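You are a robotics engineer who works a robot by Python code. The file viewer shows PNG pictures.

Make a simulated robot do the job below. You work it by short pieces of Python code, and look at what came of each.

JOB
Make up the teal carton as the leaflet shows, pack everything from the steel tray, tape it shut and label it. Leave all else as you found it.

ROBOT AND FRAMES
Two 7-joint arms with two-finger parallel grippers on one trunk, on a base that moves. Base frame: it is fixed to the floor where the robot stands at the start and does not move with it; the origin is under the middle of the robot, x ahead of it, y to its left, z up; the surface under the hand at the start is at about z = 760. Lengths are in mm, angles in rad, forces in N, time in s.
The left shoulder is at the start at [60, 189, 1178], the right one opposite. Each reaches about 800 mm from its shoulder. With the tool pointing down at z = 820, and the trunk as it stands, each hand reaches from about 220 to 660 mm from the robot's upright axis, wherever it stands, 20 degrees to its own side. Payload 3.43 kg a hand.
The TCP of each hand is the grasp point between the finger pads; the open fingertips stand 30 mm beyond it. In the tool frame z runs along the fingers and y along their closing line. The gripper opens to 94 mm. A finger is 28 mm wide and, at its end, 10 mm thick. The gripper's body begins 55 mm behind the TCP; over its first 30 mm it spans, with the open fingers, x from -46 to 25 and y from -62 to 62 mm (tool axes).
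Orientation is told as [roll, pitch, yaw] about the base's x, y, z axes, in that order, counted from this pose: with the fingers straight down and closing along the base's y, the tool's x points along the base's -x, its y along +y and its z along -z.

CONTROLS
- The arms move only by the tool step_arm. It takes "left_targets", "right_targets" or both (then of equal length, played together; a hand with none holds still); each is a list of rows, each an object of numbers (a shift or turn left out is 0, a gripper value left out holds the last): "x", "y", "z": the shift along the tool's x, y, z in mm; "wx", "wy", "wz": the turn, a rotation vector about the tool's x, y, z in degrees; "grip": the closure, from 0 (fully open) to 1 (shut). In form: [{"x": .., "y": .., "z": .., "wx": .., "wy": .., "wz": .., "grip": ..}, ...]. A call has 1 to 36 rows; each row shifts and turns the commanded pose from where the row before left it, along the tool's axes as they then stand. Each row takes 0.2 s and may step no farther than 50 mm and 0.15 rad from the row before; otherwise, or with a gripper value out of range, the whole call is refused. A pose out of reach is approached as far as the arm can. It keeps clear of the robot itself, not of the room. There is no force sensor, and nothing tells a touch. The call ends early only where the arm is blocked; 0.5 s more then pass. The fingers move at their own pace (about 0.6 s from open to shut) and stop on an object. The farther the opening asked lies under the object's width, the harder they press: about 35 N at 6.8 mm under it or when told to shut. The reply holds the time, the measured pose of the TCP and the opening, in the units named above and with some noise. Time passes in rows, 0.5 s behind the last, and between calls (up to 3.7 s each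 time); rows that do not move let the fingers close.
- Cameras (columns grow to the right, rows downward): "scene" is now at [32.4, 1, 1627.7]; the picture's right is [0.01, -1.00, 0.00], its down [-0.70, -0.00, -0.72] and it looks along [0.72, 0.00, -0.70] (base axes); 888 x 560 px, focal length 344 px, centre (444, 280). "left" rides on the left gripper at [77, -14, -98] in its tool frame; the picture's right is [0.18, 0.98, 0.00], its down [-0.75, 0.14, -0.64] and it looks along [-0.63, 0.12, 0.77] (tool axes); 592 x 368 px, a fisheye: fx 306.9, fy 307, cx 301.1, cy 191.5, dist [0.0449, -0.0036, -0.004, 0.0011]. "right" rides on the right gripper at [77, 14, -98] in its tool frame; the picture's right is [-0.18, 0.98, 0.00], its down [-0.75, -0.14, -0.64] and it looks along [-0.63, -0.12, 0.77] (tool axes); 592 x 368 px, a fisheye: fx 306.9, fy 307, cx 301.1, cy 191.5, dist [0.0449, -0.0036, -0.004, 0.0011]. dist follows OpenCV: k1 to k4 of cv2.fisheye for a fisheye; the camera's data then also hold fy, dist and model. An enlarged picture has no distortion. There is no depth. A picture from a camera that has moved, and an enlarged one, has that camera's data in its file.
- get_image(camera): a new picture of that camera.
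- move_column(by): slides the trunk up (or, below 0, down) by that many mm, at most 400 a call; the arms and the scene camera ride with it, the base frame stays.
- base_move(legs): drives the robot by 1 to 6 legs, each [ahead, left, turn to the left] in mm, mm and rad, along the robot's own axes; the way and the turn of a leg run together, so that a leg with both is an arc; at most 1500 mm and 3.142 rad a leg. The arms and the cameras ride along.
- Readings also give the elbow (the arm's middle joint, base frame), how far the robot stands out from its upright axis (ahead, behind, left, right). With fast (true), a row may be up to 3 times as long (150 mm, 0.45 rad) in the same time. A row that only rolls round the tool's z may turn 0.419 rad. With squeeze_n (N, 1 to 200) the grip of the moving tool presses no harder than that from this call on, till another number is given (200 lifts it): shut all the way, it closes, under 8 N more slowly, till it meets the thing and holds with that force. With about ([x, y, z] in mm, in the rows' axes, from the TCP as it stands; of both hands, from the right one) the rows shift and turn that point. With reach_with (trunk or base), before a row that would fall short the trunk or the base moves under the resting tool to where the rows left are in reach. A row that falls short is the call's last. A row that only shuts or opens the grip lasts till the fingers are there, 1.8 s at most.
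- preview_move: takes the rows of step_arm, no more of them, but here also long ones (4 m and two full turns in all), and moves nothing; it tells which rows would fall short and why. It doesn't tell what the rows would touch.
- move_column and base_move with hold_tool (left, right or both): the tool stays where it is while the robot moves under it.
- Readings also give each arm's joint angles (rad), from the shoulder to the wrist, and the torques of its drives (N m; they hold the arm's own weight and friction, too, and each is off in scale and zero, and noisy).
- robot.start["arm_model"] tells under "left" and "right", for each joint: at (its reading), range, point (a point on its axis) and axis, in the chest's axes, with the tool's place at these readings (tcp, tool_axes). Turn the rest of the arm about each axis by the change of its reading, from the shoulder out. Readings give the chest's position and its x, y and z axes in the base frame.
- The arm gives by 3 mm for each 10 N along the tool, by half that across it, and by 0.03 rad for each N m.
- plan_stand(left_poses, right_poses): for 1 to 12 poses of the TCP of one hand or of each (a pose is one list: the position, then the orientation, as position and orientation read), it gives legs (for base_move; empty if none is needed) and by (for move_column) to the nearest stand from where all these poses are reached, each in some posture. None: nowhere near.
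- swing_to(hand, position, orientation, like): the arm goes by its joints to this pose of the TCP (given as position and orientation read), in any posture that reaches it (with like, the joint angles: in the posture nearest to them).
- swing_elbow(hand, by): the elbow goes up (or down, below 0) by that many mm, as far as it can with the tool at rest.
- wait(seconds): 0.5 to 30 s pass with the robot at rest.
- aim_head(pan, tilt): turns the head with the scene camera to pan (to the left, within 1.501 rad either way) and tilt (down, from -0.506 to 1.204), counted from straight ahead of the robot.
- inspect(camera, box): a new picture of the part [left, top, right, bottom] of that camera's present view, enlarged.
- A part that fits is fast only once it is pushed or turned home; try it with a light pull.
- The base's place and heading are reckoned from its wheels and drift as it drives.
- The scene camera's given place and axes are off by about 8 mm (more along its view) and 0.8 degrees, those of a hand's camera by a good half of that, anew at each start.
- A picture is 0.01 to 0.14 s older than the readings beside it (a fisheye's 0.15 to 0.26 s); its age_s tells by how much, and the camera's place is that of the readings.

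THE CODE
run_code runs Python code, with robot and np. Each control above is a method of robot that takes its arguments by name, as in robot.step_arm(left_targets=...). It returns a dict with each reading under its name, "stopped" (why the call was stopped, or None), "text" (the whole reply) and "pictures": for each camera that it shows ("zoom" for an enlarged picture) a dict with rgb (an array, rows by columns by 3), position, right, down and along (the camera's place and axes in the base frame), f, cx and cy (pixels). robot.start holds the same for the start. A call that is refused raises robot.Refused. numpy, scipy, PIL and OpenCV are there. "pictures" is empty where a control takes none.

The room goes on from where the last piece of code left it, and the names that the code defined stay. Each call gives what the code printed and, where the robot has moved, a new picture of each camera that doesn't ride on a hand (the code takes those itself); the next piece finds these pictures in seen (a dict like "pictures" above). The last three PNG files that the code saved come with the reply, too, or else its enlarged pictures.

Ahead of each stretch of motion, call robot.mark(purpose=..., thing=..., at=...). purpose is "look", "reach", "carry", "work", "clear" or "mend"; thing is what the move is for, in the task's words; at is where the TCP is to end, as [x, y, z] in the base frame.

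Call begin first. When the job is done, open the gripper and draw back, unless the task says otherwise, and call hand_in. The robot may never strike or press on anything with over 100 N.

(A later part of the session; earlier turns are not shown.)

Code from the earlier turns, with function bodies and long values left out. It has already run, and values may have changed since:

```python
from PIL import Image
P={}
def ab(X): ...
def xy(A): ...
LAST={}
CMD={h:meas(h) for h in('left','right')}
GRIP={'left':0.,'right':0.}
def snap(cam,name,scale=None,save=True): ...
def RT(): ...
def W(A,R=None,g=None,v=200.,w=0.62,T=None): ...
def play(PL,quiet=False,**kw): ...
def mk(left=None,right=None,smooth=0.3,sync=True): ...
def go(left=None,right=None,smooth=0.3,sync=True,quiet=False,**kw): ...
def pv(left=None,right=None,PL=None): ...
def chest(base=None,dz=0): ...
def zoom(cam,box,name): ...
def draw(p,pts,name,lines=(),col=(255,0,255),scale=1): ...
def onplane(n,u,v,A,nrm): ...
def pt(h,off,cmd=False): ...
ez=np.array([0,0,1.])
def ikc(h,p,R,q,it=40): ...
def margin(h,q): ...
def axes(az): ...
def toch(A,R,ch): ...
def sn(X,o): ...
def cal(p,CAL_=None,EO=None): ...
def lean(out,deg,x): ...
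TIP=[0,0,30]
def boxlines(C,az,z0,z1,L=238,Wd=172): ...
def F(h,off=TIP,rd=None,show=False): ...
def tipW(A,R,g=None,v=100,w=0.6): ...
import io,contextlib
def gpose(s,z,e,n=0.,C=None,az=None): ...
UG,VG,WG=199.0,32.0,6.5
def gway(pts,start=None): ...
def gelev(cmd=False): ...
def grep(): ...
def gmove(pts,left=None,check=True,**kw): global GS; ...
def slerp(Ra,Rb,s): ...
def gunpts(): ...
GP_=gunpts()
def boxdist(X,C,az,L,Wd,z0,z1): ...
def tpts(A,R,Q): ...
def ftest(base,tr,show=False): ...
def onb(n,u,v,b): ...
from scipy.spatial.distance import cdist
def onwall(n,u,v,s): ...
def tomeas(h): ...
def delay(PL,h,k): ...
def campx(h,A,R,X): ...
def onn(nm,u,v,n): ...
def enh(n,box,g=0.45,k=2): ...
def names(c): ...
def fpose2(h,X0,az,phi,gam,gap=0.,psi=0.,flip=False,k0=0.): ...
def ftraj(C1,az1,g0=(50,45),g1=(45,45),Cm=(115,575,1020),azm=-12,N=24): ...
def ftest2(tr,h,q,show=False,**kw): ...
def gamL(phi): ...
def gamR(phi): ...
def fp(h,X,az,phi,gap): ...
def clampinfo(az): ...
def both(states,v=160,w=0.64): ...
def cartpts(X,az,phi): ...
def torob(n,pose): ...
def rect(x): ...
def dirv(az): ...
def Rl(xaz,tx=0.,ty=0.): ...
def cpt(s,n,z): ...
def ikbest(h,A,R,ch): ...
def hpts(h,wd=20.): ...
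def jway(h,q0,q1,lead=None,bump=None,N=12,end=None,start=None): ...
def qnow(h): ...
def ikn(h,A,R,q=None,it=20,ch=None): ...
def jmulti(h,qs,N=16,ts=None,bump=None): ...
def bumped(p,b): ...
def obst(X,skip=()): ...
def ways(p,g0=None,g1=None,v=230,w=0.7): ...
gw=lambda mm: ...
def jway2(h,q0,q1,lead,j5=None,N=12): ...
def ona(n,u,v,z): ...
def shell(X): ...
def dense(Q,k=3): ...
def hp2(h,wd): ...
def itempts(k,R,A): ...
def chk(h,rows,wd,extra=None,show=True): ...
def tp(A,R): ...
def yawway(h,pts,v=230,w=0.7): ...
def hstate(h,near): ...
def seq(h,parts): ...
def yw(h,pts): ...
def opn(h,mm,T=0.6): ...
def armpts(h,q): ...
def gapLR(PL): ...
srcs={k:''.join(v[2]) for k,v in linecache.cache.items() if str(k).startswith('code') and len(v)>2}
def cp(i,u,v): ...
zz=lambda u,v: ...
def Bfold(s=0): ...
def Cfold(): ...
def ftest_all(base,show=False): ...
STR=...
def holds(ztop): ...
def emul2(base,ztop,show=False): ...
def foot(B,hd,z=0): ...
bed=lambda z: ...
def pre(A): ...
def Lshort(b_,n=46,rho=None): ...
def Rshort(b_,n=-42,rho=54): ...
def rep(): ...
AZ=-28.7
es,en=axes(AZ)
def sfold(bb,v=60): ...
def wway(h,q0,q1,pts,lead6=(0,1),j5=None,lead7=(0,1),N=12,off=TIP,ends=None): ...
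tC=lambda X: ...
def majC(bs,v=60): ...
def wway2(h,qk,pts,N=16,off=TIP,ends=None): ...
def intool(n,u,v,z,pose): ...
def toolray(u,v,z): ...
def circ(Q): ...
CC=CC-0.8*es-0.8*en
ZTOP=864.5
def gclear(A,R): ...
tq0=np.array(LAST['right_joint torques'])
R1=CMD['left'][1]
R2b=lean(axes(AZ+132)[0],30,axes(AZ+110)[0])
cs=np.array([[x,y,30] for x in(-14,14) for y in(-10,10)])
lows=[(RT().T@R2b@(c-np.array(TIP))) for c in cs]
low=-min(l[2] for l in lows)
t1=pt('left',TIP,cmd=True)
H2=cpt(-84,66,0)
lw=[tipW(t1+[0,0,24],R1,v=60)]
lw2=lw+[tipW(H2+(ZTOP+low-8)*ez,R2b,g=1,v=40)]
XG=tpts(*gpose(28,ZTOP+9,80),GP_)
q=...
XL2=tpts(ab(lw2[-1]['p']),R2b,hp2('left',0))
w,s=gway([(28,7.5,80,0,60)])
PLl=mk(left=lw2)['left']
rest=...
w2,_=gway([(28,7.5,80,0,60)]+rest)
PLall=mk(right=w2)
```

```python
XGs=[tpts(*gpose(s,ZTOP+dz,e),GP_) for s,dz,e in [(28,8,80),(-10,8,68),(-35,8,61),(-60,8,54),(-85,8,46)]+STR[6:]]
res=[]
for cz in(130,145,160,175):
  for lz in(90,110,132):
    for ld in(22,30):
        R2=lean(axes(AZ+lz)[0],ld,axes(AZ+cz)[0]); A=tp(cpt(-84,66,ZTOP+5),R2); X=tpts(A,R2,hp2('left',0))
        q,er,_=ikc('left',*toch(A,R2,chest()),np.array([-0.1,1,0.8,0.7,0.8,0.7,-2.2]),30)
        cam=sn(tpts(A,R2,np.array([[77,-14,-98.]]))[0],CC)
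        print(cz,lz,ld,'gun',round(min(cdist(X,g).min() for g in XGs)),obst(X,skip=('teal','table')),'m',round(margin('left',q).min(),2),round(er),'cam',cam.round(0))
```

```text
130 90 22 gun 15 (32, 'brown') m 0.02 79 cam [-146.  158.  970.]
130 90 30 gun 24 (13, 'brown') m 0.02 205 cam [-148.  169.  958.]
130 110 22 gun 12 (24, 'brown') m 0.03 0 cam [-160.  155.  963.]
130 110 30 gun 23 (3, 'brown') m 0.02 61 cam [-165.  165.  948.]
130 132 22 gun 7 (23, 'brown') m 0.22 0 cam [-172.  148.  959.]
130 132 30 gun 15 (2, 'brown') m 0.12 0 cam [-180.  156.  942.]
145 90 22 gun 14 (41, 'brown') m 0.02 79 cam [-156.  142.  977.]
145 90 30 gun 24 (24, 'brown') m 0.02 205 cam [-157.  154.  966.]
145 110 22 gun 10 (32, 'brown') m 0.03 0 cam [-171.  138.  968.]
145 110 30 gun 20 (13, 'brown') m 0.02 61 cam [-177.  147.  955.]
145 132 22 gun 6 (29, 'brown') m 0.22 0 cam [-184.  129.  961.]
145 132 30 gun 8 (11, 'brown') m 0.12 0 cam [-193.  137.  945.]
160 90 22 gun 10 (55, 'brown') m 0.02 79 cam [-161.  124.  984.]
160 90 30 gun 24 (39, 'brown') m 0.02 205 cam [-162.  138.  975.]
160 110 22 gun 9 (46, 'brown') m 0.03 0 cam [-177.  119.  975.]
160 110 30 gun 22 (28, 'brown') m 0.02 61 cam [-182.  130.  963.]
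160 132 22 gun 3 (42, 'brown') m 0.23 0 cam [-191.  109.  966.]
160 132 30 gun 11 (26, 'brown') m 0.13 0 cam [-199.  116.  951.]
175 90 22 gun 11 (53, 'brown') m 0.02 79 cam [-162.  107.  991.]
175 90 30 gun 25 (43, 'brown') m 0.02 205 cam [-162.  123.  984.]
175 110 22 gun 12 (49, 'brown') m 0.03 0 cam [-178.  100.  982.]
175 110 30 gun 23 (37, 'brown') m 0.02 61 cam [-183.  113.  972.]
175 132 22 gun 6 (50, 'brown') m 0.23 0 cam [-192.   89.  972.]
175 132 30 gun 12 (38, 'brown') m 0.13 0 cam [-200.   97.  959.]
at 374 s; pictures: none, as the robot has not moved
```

```python
for cz in(175,190):
  for lz in(118,125,132):
    for ld in(30,35):
      for s0 in(-75,-92):
        R2=lean(axes(AZ+lz)[0],ld,axes(AZ+cz)[0]); A=tp(cpt(s0,70,ZTOP+5),R2); X=tpts(A,R2,hp2('left',0))
        q,er,_=ikc('left',*toch(A,R2,chest()),np.array([-0.1,1,0.8,0.7,0.8,0.7,-1.5]),30)
        lw_=min([(RT().T@R2@(c-np.array(TIP))) for c in cs],key=lambda v:v[2])
        if er<1: print(cz,lz,ld,s0,'gun',round(min(cdist(X,g).min() for g in XGs)),obst(X,skip=('teal','table')),'m',round(margin('left',q).min(),2),'low',sn(lw_,np.zeros(3)).round(0),'body',round(boxdist(X[20:],CC,AZ,244,175,761,865)))
```

```text
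175 125 30 -75 gun 19 (37, 'brown') m 0.03 low [-13.   8.  -8.] body 73
175 125 30 -92 gun 22 (30, 'brown') m 0.05 low [-13.   8.  -8.] body 75
175 132 30 -75 gun 16 (38, 'brown') m 0.11 low [-12.   9.  -8.] body 71
175 132 30 -92 gun 16 (31, 'brown') m 0.12 low [-12.   9.  -8.] body 74
175 132 35 -75 gun 21 (25, 'brown') m 0.04 low [-12.   8. -10.] body 67
175 132 35 -92 gun 20 (20, 'brown') m 0.05 low [-12.   8. -10.] body 71
190 125 30 -75 gun 17 (38, 'brown') m 0.03 low [-15.   5.  -7.] body 70
190 125 30 -92 gun 16 (31, 'brown') m 0.05 low [-15.   5.  -7.] body 74
190 132 30 -75 gun 12 (39, 'brown') m 0.11 low [-15.   5.  -8.] body 68
190 132 30 -92 gun 12 (32, 'brown') m 0.13 low [-15.   5.  -8.] body 73
190 132 35 -75 gun 18 (26, 'brown') m 0.04 low [-14.   4.  -9.] body 65
190 132 35 -92 gun 19 (20, 'brown') m 0.06 low [-14.   4.  -9.] body 70
at 374 s; pictures: none, as the robot has not moved
```

```python
R2b=lean(axes(AZ+129)[0],31,axes(AZ+172)[0]); low=-min((RT().T@R2b@(c-np.array(TIP)))[2] for c in cs); H2=cpt(-80,70,0)
lw=[tipW(t1+[0,0,24],R1,v=60)]
for s in np.linspace(0,1,5)[1:]:
    A=(t1*(1-s)+H2*s); A[2]=ZTOP+19+5*np.sin(np.pi*s)
    lw.append(tipW(A,slerp(R1,R2b,s),g=GRIP['left']+(1-GRIP['left'])*min(1,s*1.5),v=110,w=0.6))
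lw2=lw+[tipW(H2+(ZTOP+low-7.5)*ez,R2b,g=1,v=40)]
X=tpts(ab(lw2[-1]['p']),R2b,hp2('left',0)); print(round(min(cdist(X,g).min() for g in XGs)),obst(X,skip=('teal','table')))
PLl=mk(left=lw2)['left']
s_=io.StringIO()
with contextlib.redirect_stdout(s_): pv(PL={'right':[PLall['right'][0]]*10+PLall['right'],'left':PLl})
print(s_.getvalue())
if 'every row' in s_.getvalue():
    robot.mark(purpose='work',thing='tape the top seam',at=[float(v) for v in xy(gpose(28,ZTOP+7.5,80)[0])])
    gmove([(28,7.5,80,0,60)],check=False); print(F('right',[UG,VG,WG]))
    robot.mark(purpose='reach',thing='hold the carton down beside the seam',at=[float(v) for v in lw2[-1]['p']])
    go(left=lw2); grep(); print(sn(pt('left',TIP),CC),F('right',[UG,VG,WG]))
    zoom('scene',[395,275,530,410],'z93'); snap('left','l89',save=False); snap('left','l89')
    draw(cal(P['z93']),[],'z93',boxlines(CC,AZ,761,864,244,175))
```

```text
19 (31, 'brown')
rows 45 every row is in reach

roller [29.1 -0.6 11.2] cmd [28.   0.   7.5] e 79.7 80.0 tq [-1.3, -9.29, -5.53, -0.73, -0.2, 0.22, 0.27] FL [-1.1  0.5 13.2] w 26.1
[ 0.5 -0.9  8.1]
L [ 91.3 715.6 895.9] err [-0.4 -0.7  4.5] rot [-0.3  0.  -0.2] w 0.2 q [-0.03, 1.26, 0.54, 0.64, 0.69, 0.94, -1.4] tq [0.17, -13.06, -6.27, -2.84, -0.22, -0.96, -0.01]
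roller [28.8 -0.1 11.2] cmd [28.   0.   7.5] e 79.8 80.0 tq [-0.85, -9.0, -5.52, -0.91, -0.01, 0.44, 0.04] FL [-1.6 -2.3  9.3] w 26.1
[-80.   69.1 870.3] [-0.5 -0.5  9.3]
at 378 s; pictures: scene, l89.png, z93.png
```

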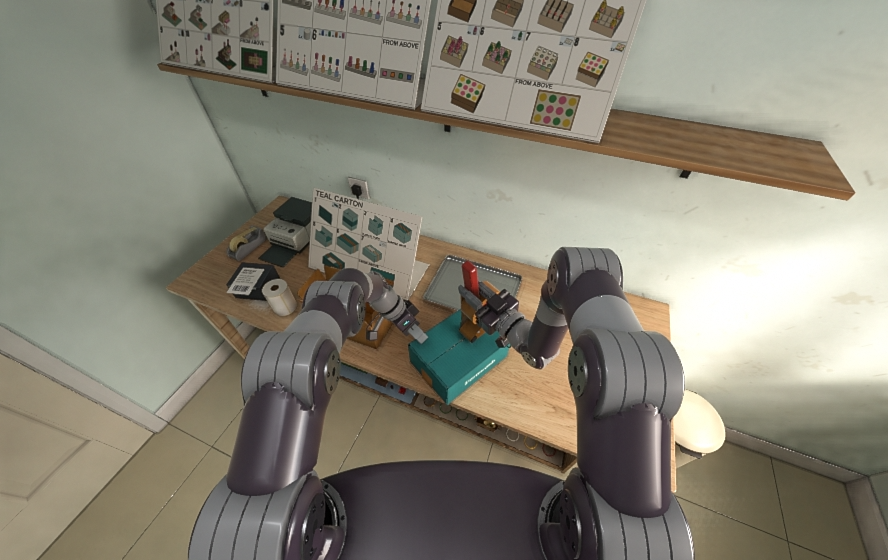

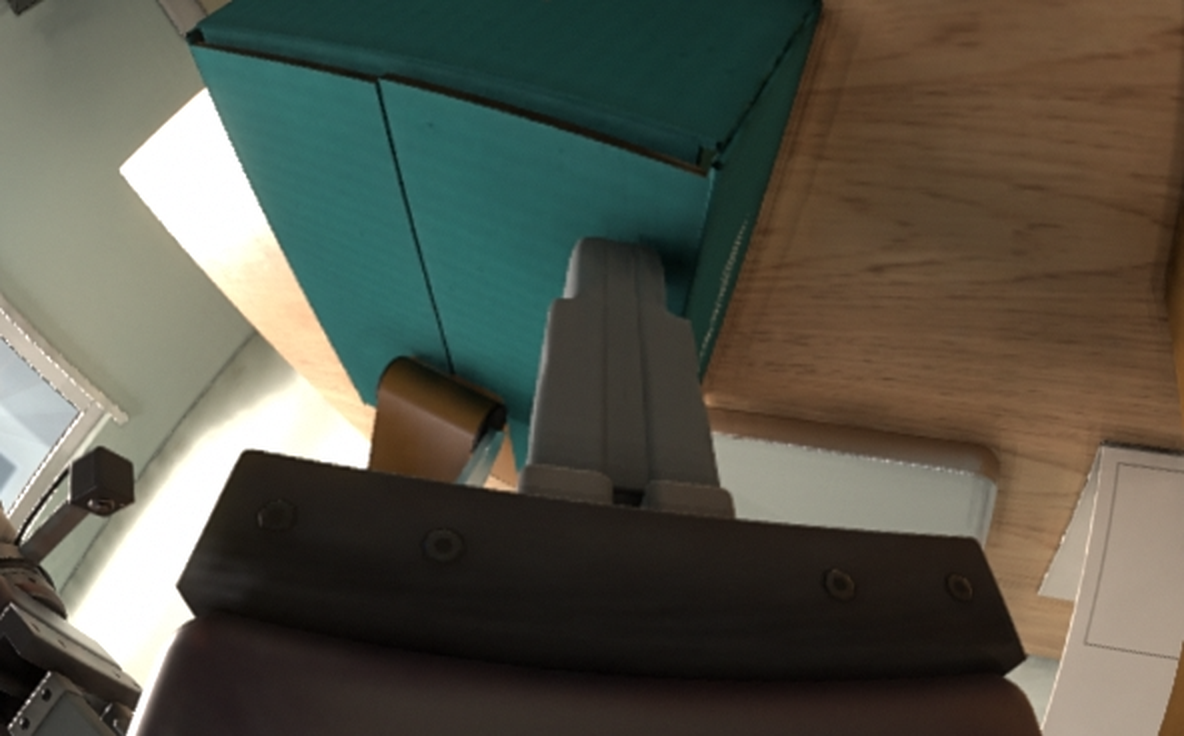

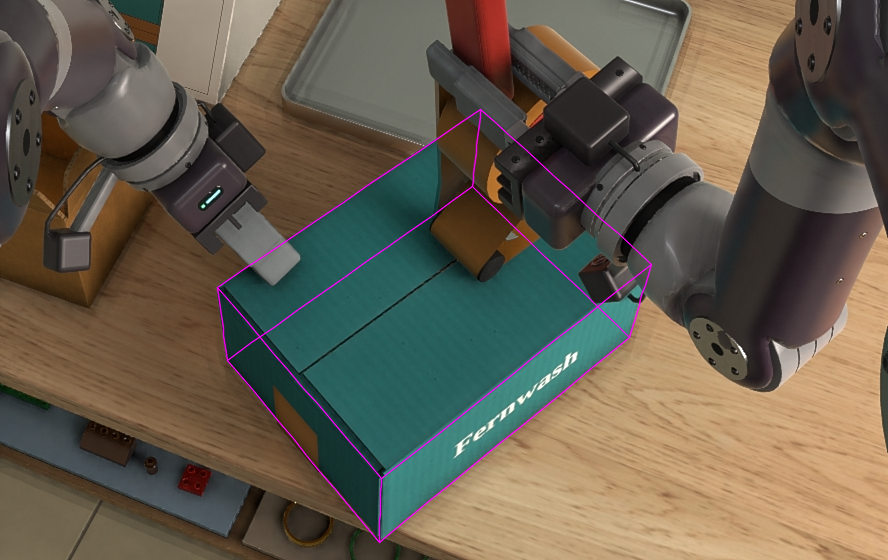

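```python
robot.mark(purpose='work',thing='tape the top seam',at=[float(v) for v in xy(gpose(-130,ZTOP-46,30)[0])])
Lp=ab(CMD['left'][0])
pts=[(-10,8.5,68,0,70),(-60,8,54,0,70),(-112,7.5,38,0,65),(-121,7,38,0,35),(-128,5,37,0,35),(-131.5,1,36,0,35),(-131,-5,34,0,35),(-130,-12,33,0,35)]
w,s=gway(pts); PL=mk(left=[W(Lp-[0,0,2.5],None,v=20)],right=w,sync=False); pv(PL=PL)
play(PL); GS=s; grep(); print(F('right',[UG,VG,WG]))
zoom('scene',[385,310,500,420],'z94'); snap('left','l90',save=False); snap('left','l90')
draw(cal(P['z94']),[],'z94',boxlines(CC,AZ,761,864,244,175))
```

```text
rows 17 every row is in reach
L [ 91.4 715.8 895.5] err [-0.2 -0.4  6.6] rot [-0.5 -0.1 -0.1] w 0.2 q [-0.03, 1.25, 0.54, 0.64, 0.69, 0.94, -1.4] tq [0.64, -11.84, -5.1, -2.33, -0.57, -1.56, -0.06]
R [-118.   730.4  987.9] err [-0.7  0.7  0.2] rot [0.6 0.8 0.1] w 26.1 q [-1.03, 1.15, 0.71, 1.53, 0.35, -1.81, -0.89] tq [1.04, -12.32, -6.62, -1.09, 0.55, -2.76, -0.93]
roller [-133.3    0.9  -14.3] cmd [-130.   -0.  -12.] e 34.0 33.0 tq [1.04, -12.32, -6.62, -1.09, 0.55, -2.76, -0.93] FL [-2.3 -3.4 13.5] w 26.1
[-1.4  0.1 -5. ]
at 382 s; pictures: scene, l90.png, z94.png
```

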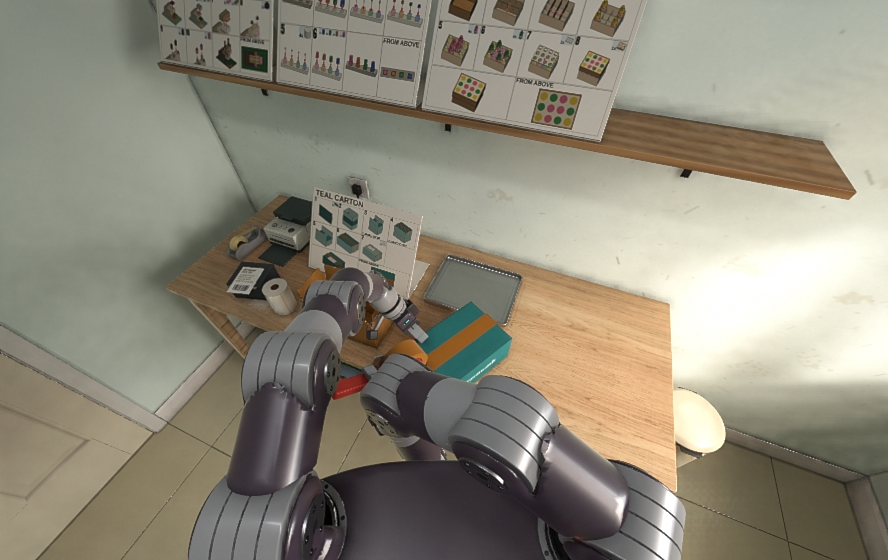

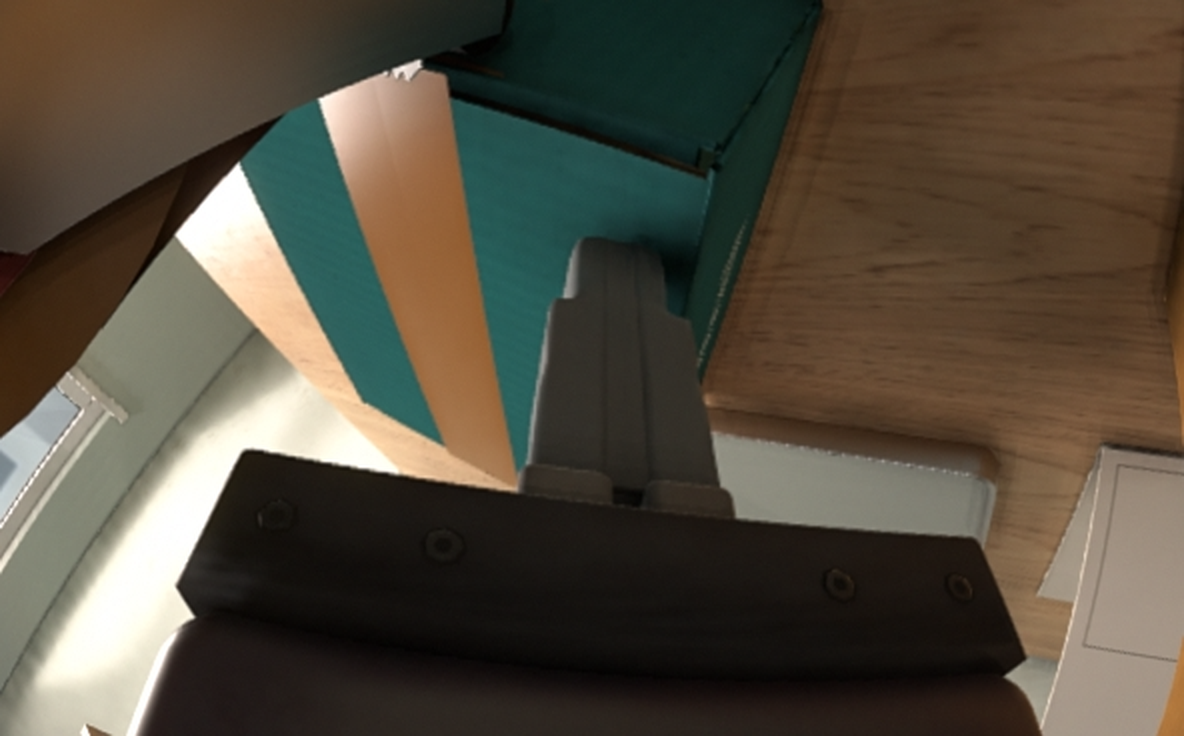

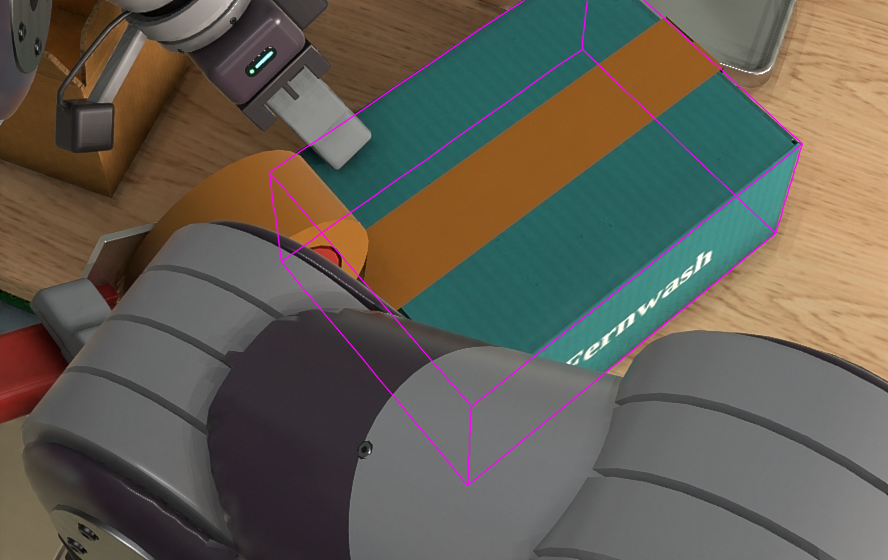

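```python
zoom('left',[150,0,300,100],'l91z'); Image.fromarray((255*(P['l91z']['rgb']/255.)**0.5).astype(np.uint8)).resize((900,900)).save('l91z.png')
print(srcs['code144'][:700]); print(srcs['code146'][:700]); print(srcs['code149'][:700]); print(srcs['code154'][:700])
```

```text
robot.mark(purpose='mend',thing='short tape end on the near wall',at=[float(v) for v in xy(gpose(-126.5,ZTOP-35,30)[0])])
w,s=gway([(-96,7.5,48,0,45),(-112,7,44,0,40),(-119,5.5,38,0,30),(-124.5,1,33,0,30),(-126.5,-6,30,0,30),(-126.5,-36,30,0,35)])
lw=[tipW(H2+(ZTOP+low-8)*ez,R2b,g=1,v=60)]
PL=delay({'left':mk(left=lw)['left'],'right':mk(right=w)['right']},'right',1)
play(PL); GS=s; grep(); print(F('right',[UG,VG,WG]))
snap('left','l35',save=False);snap('left','l35'); zoom('left',[140,60,280,200],'l35z')

robot.mark(purpose='mend',thing='short tape end on the near wall',at=[float(v) for v in xy(gpose(-127,ZTOP-12,33)[0])])
gmove([(-121,9,38,0,30),(-128,7,37,0,30),(-132,2.5,36,0,30),(-131,-4,34,0,30),(-127.5,-11,33,0,30)],check=False,smooth=0.2); print(F('right',[UG,VG,WG]))
snap('left','l37',save=False);snap('left','l37')

robot.mark(purpose='mend',thing='cut the tape on the near wall',at=[float(v) for v in xy(gpose(-127,ZTOP-70,47)[0])])
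gmove([(-126,-68,30,0,35),(-127,-70,46,0,30)],check=True); print(F('right',[UG,VG,WG]))
snap('left','l39',save=False);snap('left','l39'); zoom('left',[140,30,260,200],'l39z')

print([onn('l42z',*uv,24).round(1) for uv in [(392,315),(407,263),(410,520)]])
robot.mark(purpose='mend',thing='cut the tape on the near wall',at=[float(v) for v in xy(gpose(-128,ZTOP-60,52)[0])])
gmove([(-133,-61,48,0,35),(-127.5,-60,52,0,25)],check=False); print(F('right',[UG,VG,WG]))
snap('left','l43',save=False);snap('left','l43',save=False); zoom('left',[160,40,240,160],'l43z')
Image.fromarray(enh('l43z',(0,0,592,592),0.55,1.5)).save('l43z.png')
at 382 s; pictures: l91z.png
```

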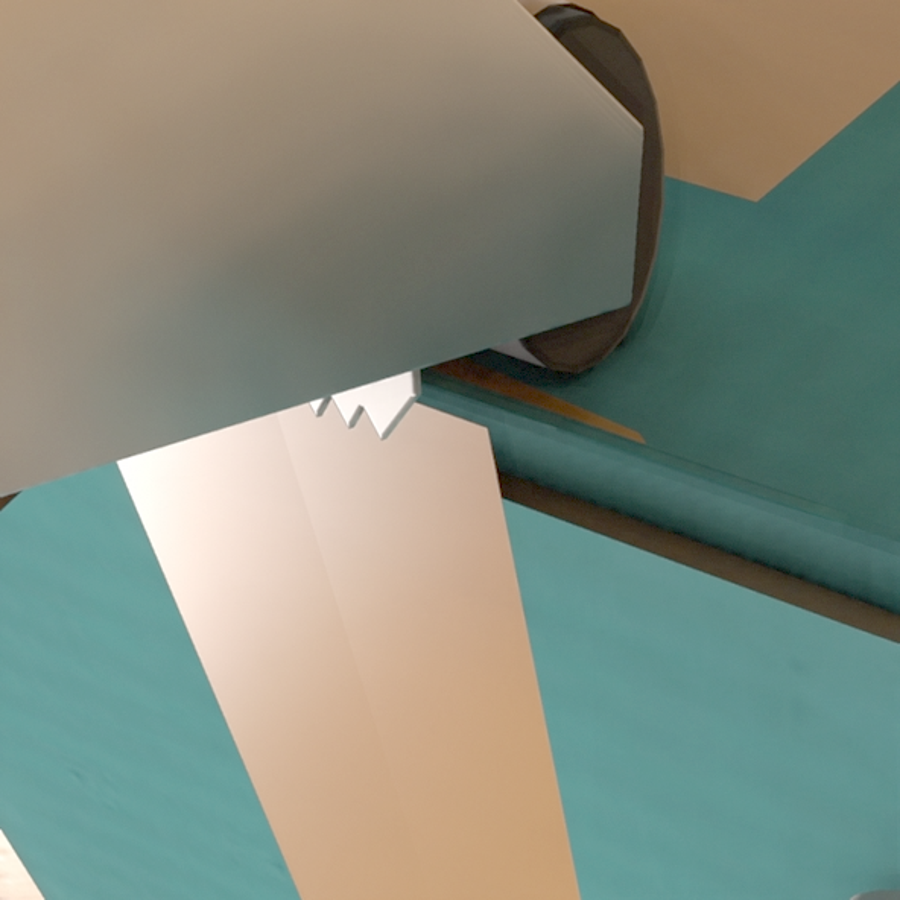

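```python
gmove([(-126,-12,32.5,0,20)],check=False,smooth=0.1); print(F('right',[UG,VG,WG]))
snap('left','l92',save=False); zoom('left',[150,0,300,100],'l92z'); Image.fromarray((255*(P['l92z']['rgb']/255.)**0.5).astype(np.uint8)).resize((900,900)).save('l92z.png')
```

```text
roller [-133.7    1.8  -16. ] cmd [-126.   -0.  -12.] e 34.1 32.5 tq [2.02, -11.28, -6.24, -1.17, 1.13, -2.58, -1.35] FL [-1.9 -3.4 13.3] w 26.3
[-4.1  1.2 -4.4]
at 383 s; pictures: scene, l92z.png
```

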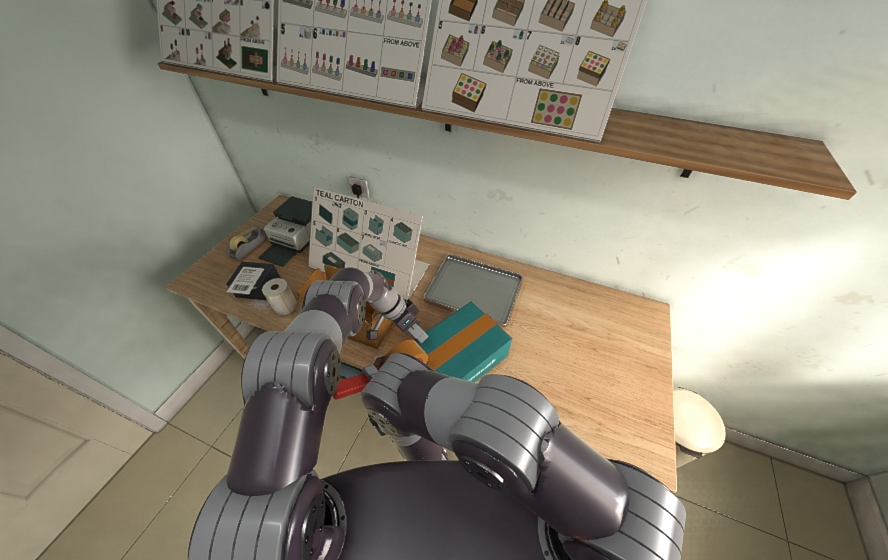

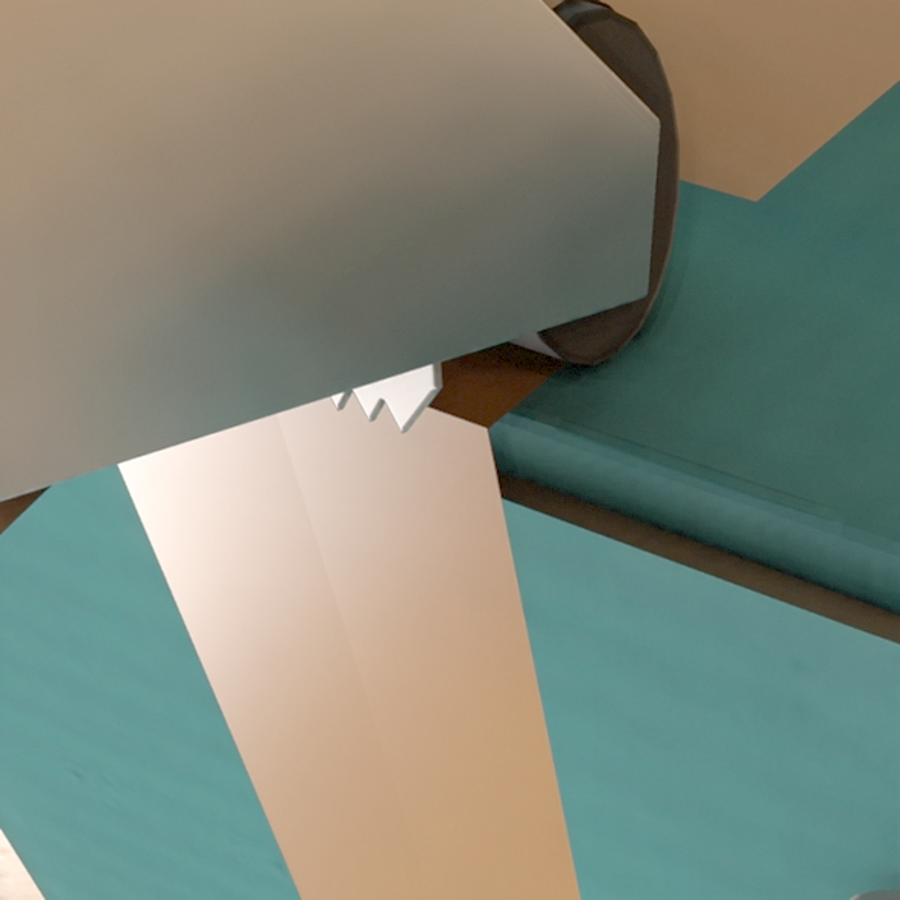

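```python
robot.mark(purpose='work',thing='tape down the near end wall',at=[float(v) for v in xy(gpose(-126,ZTOP-46,30)[0])])
gmove([(-125.5,-19,31,0,30),(-125.5,-46,30,0,30)],smooth=0.2); print(F('right',[UG,VG,WG]))
snap('left','l93',save=False); zoom('left',[200,0,300,60],'l93z'); Image.fromarray((255*(P['l93z']['rgb']/255.)**0.5).astype(np.uint8)).resize((900,900)).save('l93z.png')
```

```text
rows 7 every row is in reach
roller [-132.5    2.7  -49.4] cmd [-125.5    0.   -46. ] e 31.7 30.0 tq [2.67, -11.48, -5.82, -0.93, 1.08, -2.52, -1.52] FL [-1.5 -3.5 13.4] w 26.3
[-5.2  0.9 -4.1]
at 385 s; pictures: scene, l93z.png
```

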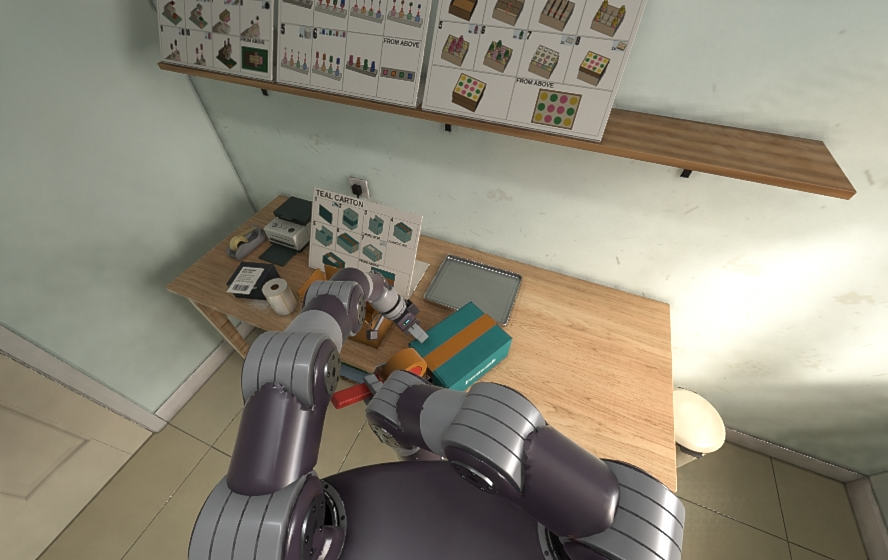

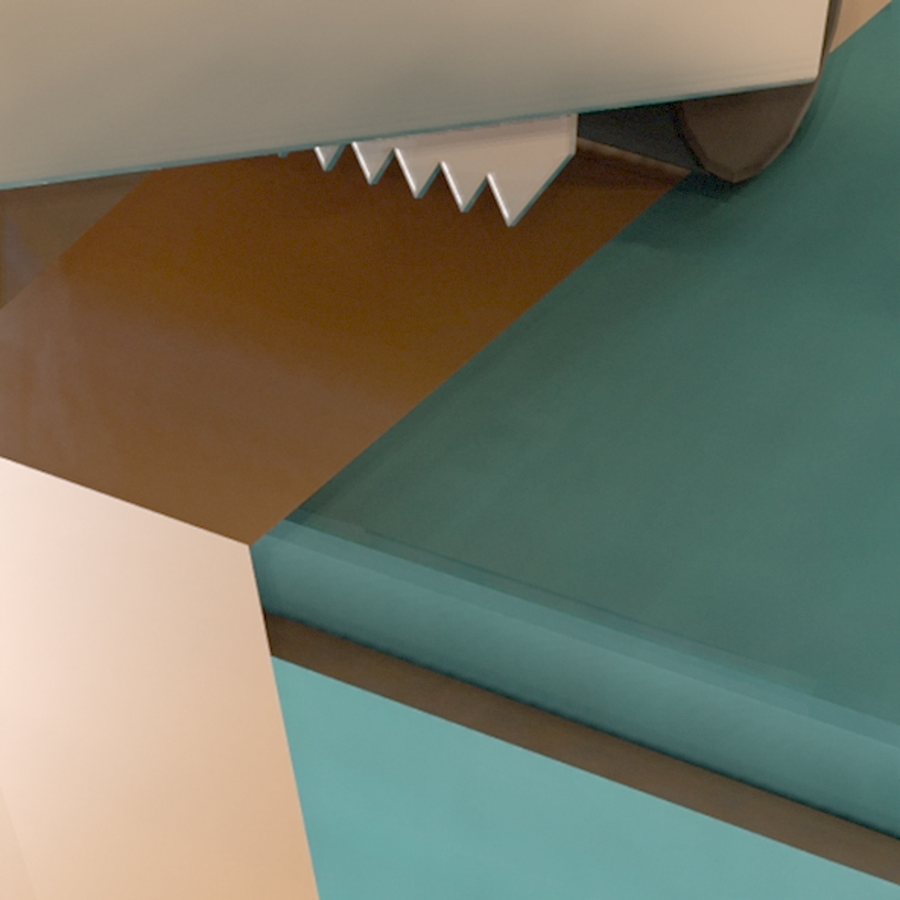

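```python
k=592/900
for nm,uv in dict(edge=(250,546),crease=(690,172),crease2=(577,142),crease3=(660,194),old=(890,2),old2=(832,50)).items():
    print(nm,(sn(onplane('l93z',uv[0]*k,uv[1]*k,cpt(-122.8,0,800),es),CC)-[0,0,ZTOP]).round(1))
print('old end',(sn(onplane('l92z',757*k,201*k,cpt(-122.8,0,800),es),CC)-[0,0,ZTOP]).round(1))
zoom('left',[250,0,290,25],'l94z'); Image.fromarray((255*(P['l94z']['rgb']/255.)**0.45).astype(np.uint8)).resize((900,900)).save('l94z.png')
```

```text
edge [-122.8   22.8   -1.4]
crease [-122.8   22.8  -48.6]
crease2 [-122.8   14.9  -48.1]
crease3 [-122.8   22.6  -45.2]
old [-122.8   22.7  -76.1]
old2 [-122.8   22.7  -67.8]
old end [-122.8   22.6  -46.7]
at 385 s; pictures: l94z.png
```

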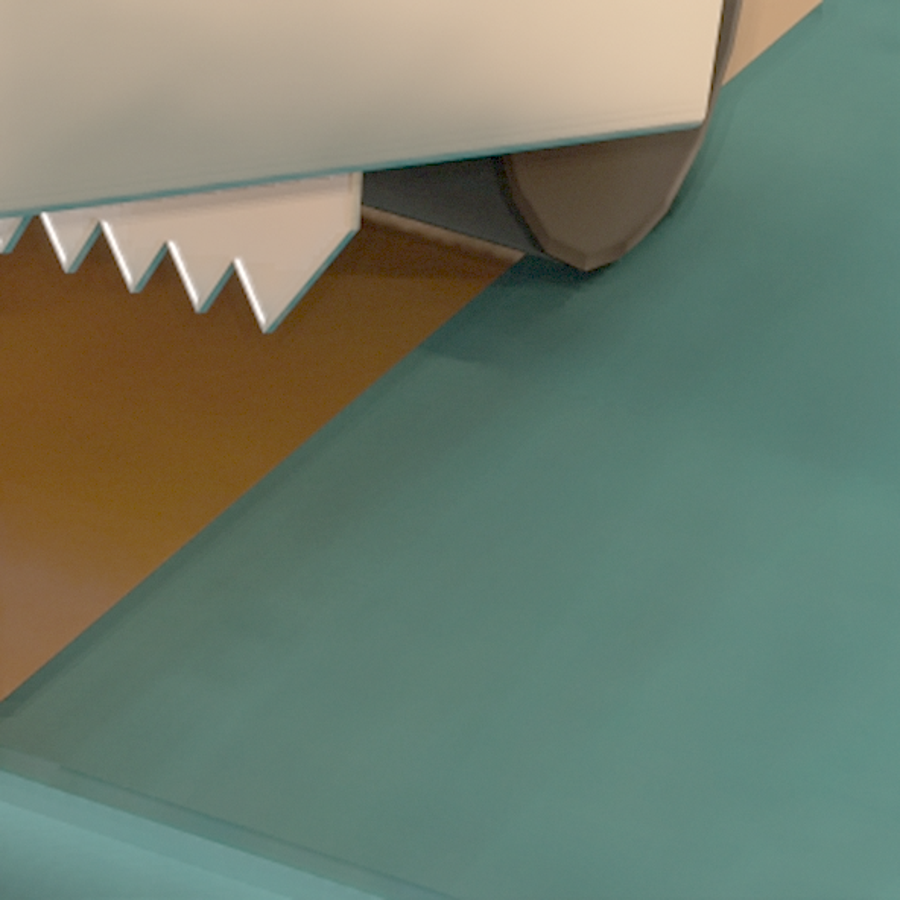

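```python
robot.mark(purpose='work',thing='cut the tape on the near end wall',at=[float(v) for v in xy(gpose(-127,ZTOP-48,57)[0])])
gmove([(-126.5,-48,42,0,30),(-127.5,-49,54,0,30),(-127,-48,57,0,30)],smooth=0.2); print(F('right',[UG,VG,WG]))
print('blade',sn(pt('right',[186,9,WG]),CC)-[0,0,ZTOP])
snap('left','l95',save=False); zoom('left',[220,0,300,50],'l95z'); Image.fromarray((255*(P['l95z']['rgb']/255.)**0.45).astype(np.uint8)).resize((900,900)).save('l95z.png')
```

```text
rows 6 every row is in reach
roller [-136.9   -0.2  -51.9] cmd [-127.    0.  -48.] e 59.0 57.0 tq [2.34, -11.55, -7.29, -1.77, 1.23, -2.81, -1.67] FL [-1.6 -2.7 13.5] w 26.4
[-4.   2.7 -6.4]
blade [-123.9   -0.1  -28.9]
at 386 s; pictures: scene, l95z.png
```

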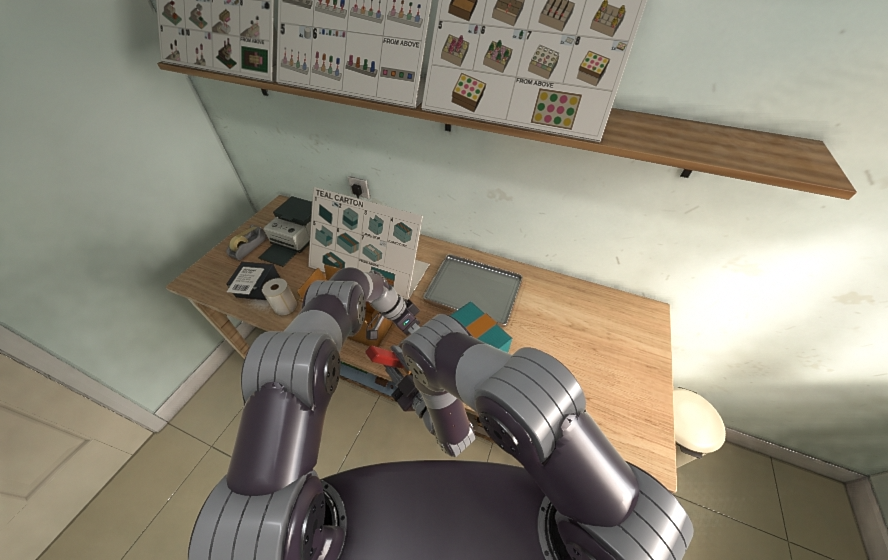

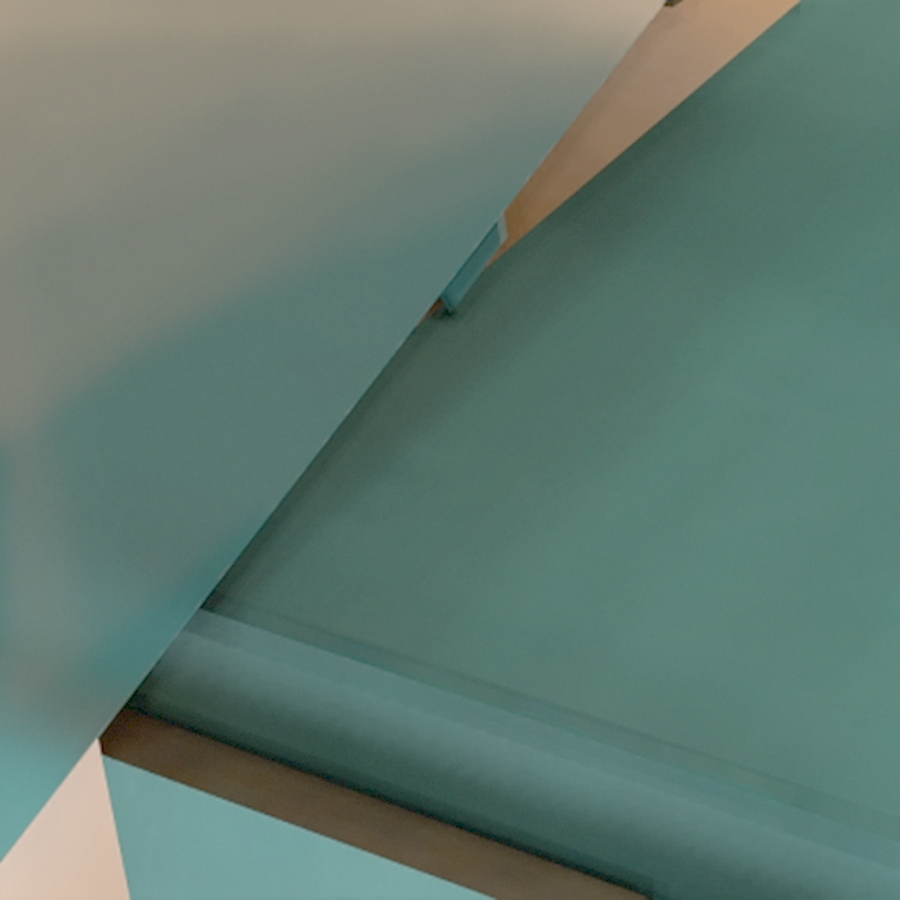

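```python
robot.mark(purpose='clear',thing='tape gun',at=[float(v) for v in xy(gpose(-158,ZTOP-34,58)[0])])
gmove([(-141,-48,57,0,40),(-158,-34,58,0,50)]); print(F('right',[UG,VG,WG]))
snap('left','l96',save=False); zoom('left',[190,0,330,90],'l96z'); Image.fromarray((255*(P['l96z']['rgb']/255.)**0.5).astype(np.uint8)).resize((900,900)).save('l96z.png')
```

```text
rows 6 every row is in reach
roller [-158.     0.5  -32.9] cmd [-158.   -0.  -34.] e 57.8 58.0 tq [0.13, -11.52, -7.17, -1.72, 0.15, -2.87, -0.43] FL [-2.8 -2.5 13.9] w 26.3
[ 0.9  0.5 -6.5]
at 388 s; pictures: scene, l96z.png
```

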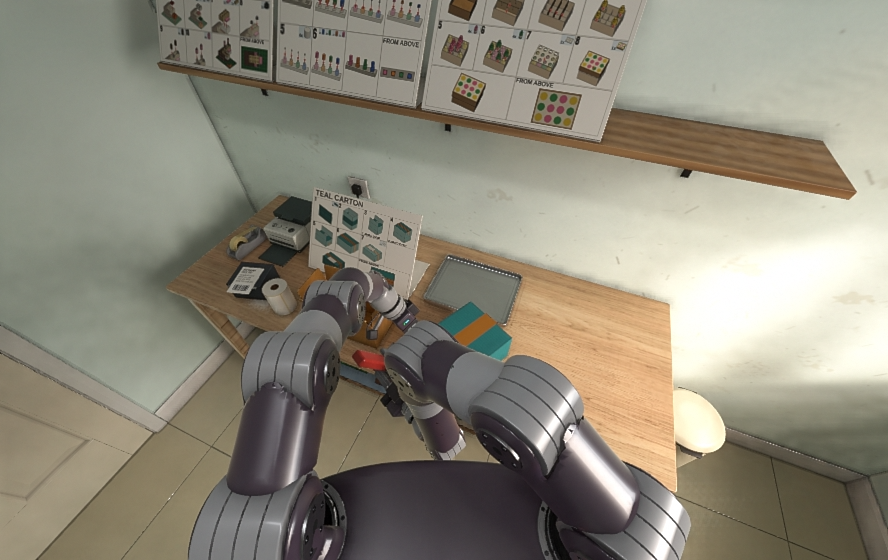

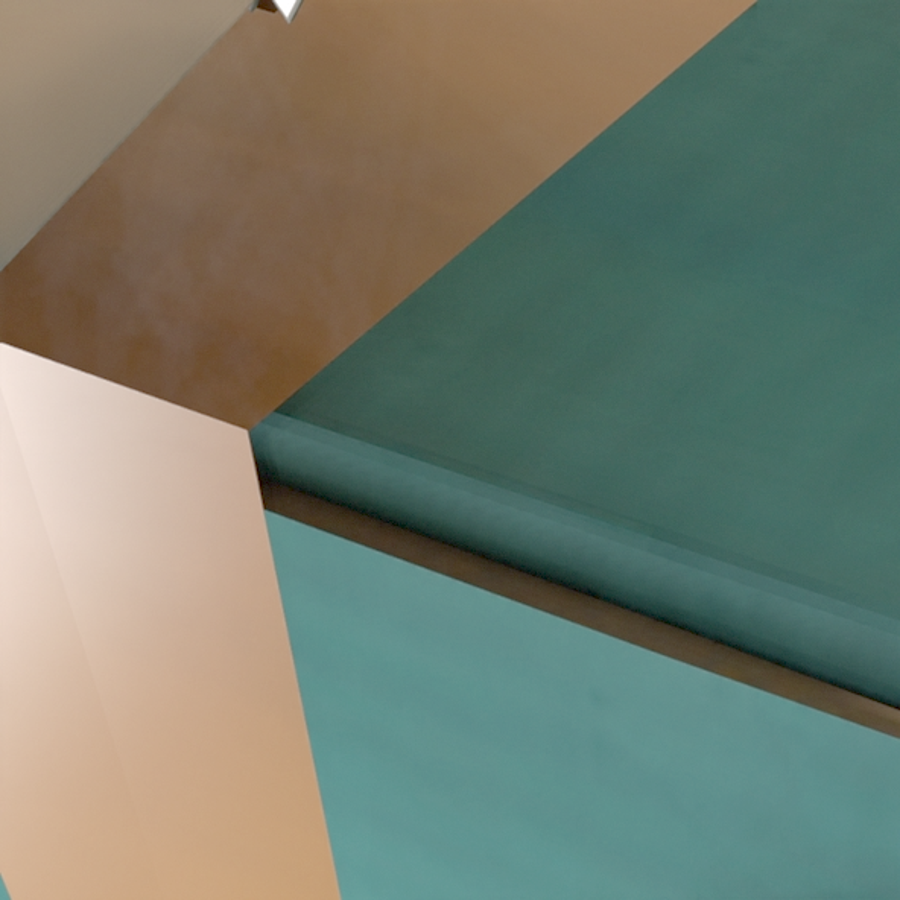

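```python
zoom('scene',[205,245,305,320],'d1'); zoom('scene',[220,262,275,302],'d2')
print([n for n in P if n.startswith(('s1','s2','s3','t1','g','lab','z1','z2'))][:60]); print(srcs['code6'][:900]); print(srcs['code7'][:900])
```

```text
['g0', 's1', 's2', 's3', 'g1', 't1', 'g2', 's10', 'z10', 'z11', 'z12', 'z13', 'z14', 's15', 'z16', 'z17', 'z18', 'z19', 'z20', 'z21', 'z22', 'z23', 'z28', 'z29']

robot.mark(purpose='look',thing='label')
r=robot.aim_head(pan=0.9,tilt=0.75)
print(r['text'])


P['s1']=seen['scene']
zoom('scene',[270,205,410,345],'a')
zoom('scene',[275,262,355,325],'b')
zoom('scene',[370,205,510,330],'c')
print(hit(P['s1'],305,292,800),hit(P['s1'],240,285), hit(P['s1'],364,212))
at 388 s; pictures: d1.png, d2.png
```

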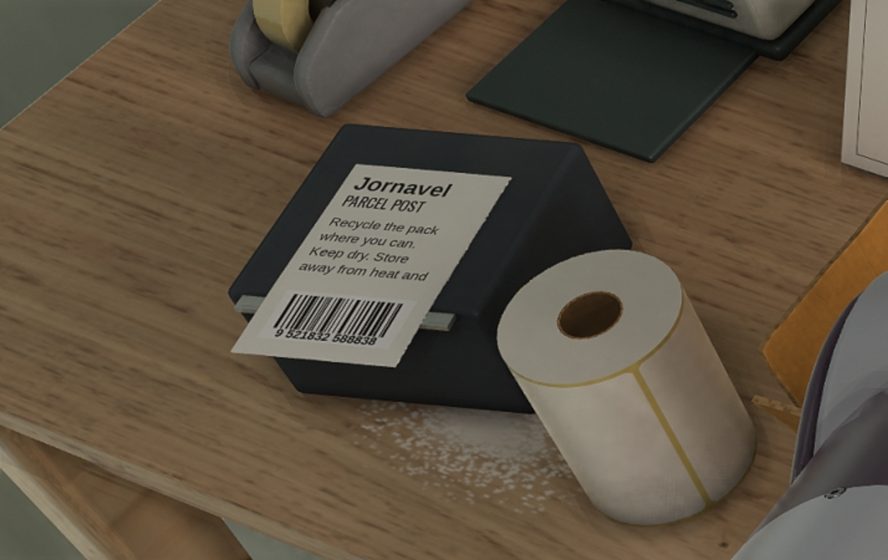

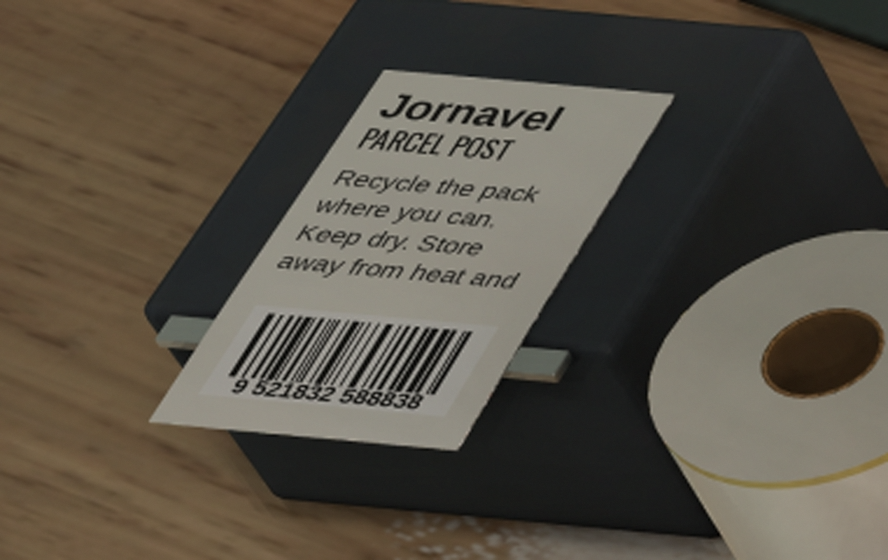

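```python
print([(n,P[n]['rgb'].shape,P[n]['cam'],P[n]['epoch']) for n in('a','b','c','lz','s1')])
Image.fromarray(P['lz']['rgb']).rotate(180).resize((1000,1000),Image.LANCZOS).save('a.png')
Image.fromarray(P['s1']['rgb'][240:350,255:405]).resize((1200,880),Image.LANCZOS).save('b.png')
zoom('scene',[300,180,430,280],'c')
```

```text
Traceback (most recent call last):
  File "code277", line 1, in <module>
    print([(n,P[n]['rgb'].shape,P[n]['cam'],P[n]['epoch']) for n in('a','b','c','lz','s1')])
                                ~~~~^^^^^^^
KeyError: 'cam'
at 388 s; pictures: none, as the robot has not moved
```

```python
print([(n,P[n]['rgb'].shape,P[n].get('cam'),P[n].get('epoch')) for n in('a','b','c','lz','s1')])
Image.fromarray(P['lz']['rgb']).rotate(180).resize((1000,1000),Image.LANCZOS).save('e1.png')
Image.fromarray(P['s1']['rgb'][240:350,255:405]).resize((1200,880),Image.LANCZOS).save('e2.png')
zoom('scene',[300,180,430,280],'e3')
```

```text
[('a', (592, 592, 3), 'left', 2), ('b', (560, 888, 3), 'scene', 1), ('c', (592, 592, 3), None, None), ('lz', (592, 592, 3), 'left', 1), ('s1', (560, 888, 3), 'scene', 0)]
at 388 s; pictures: e1.png, e2.png, e3.png
```

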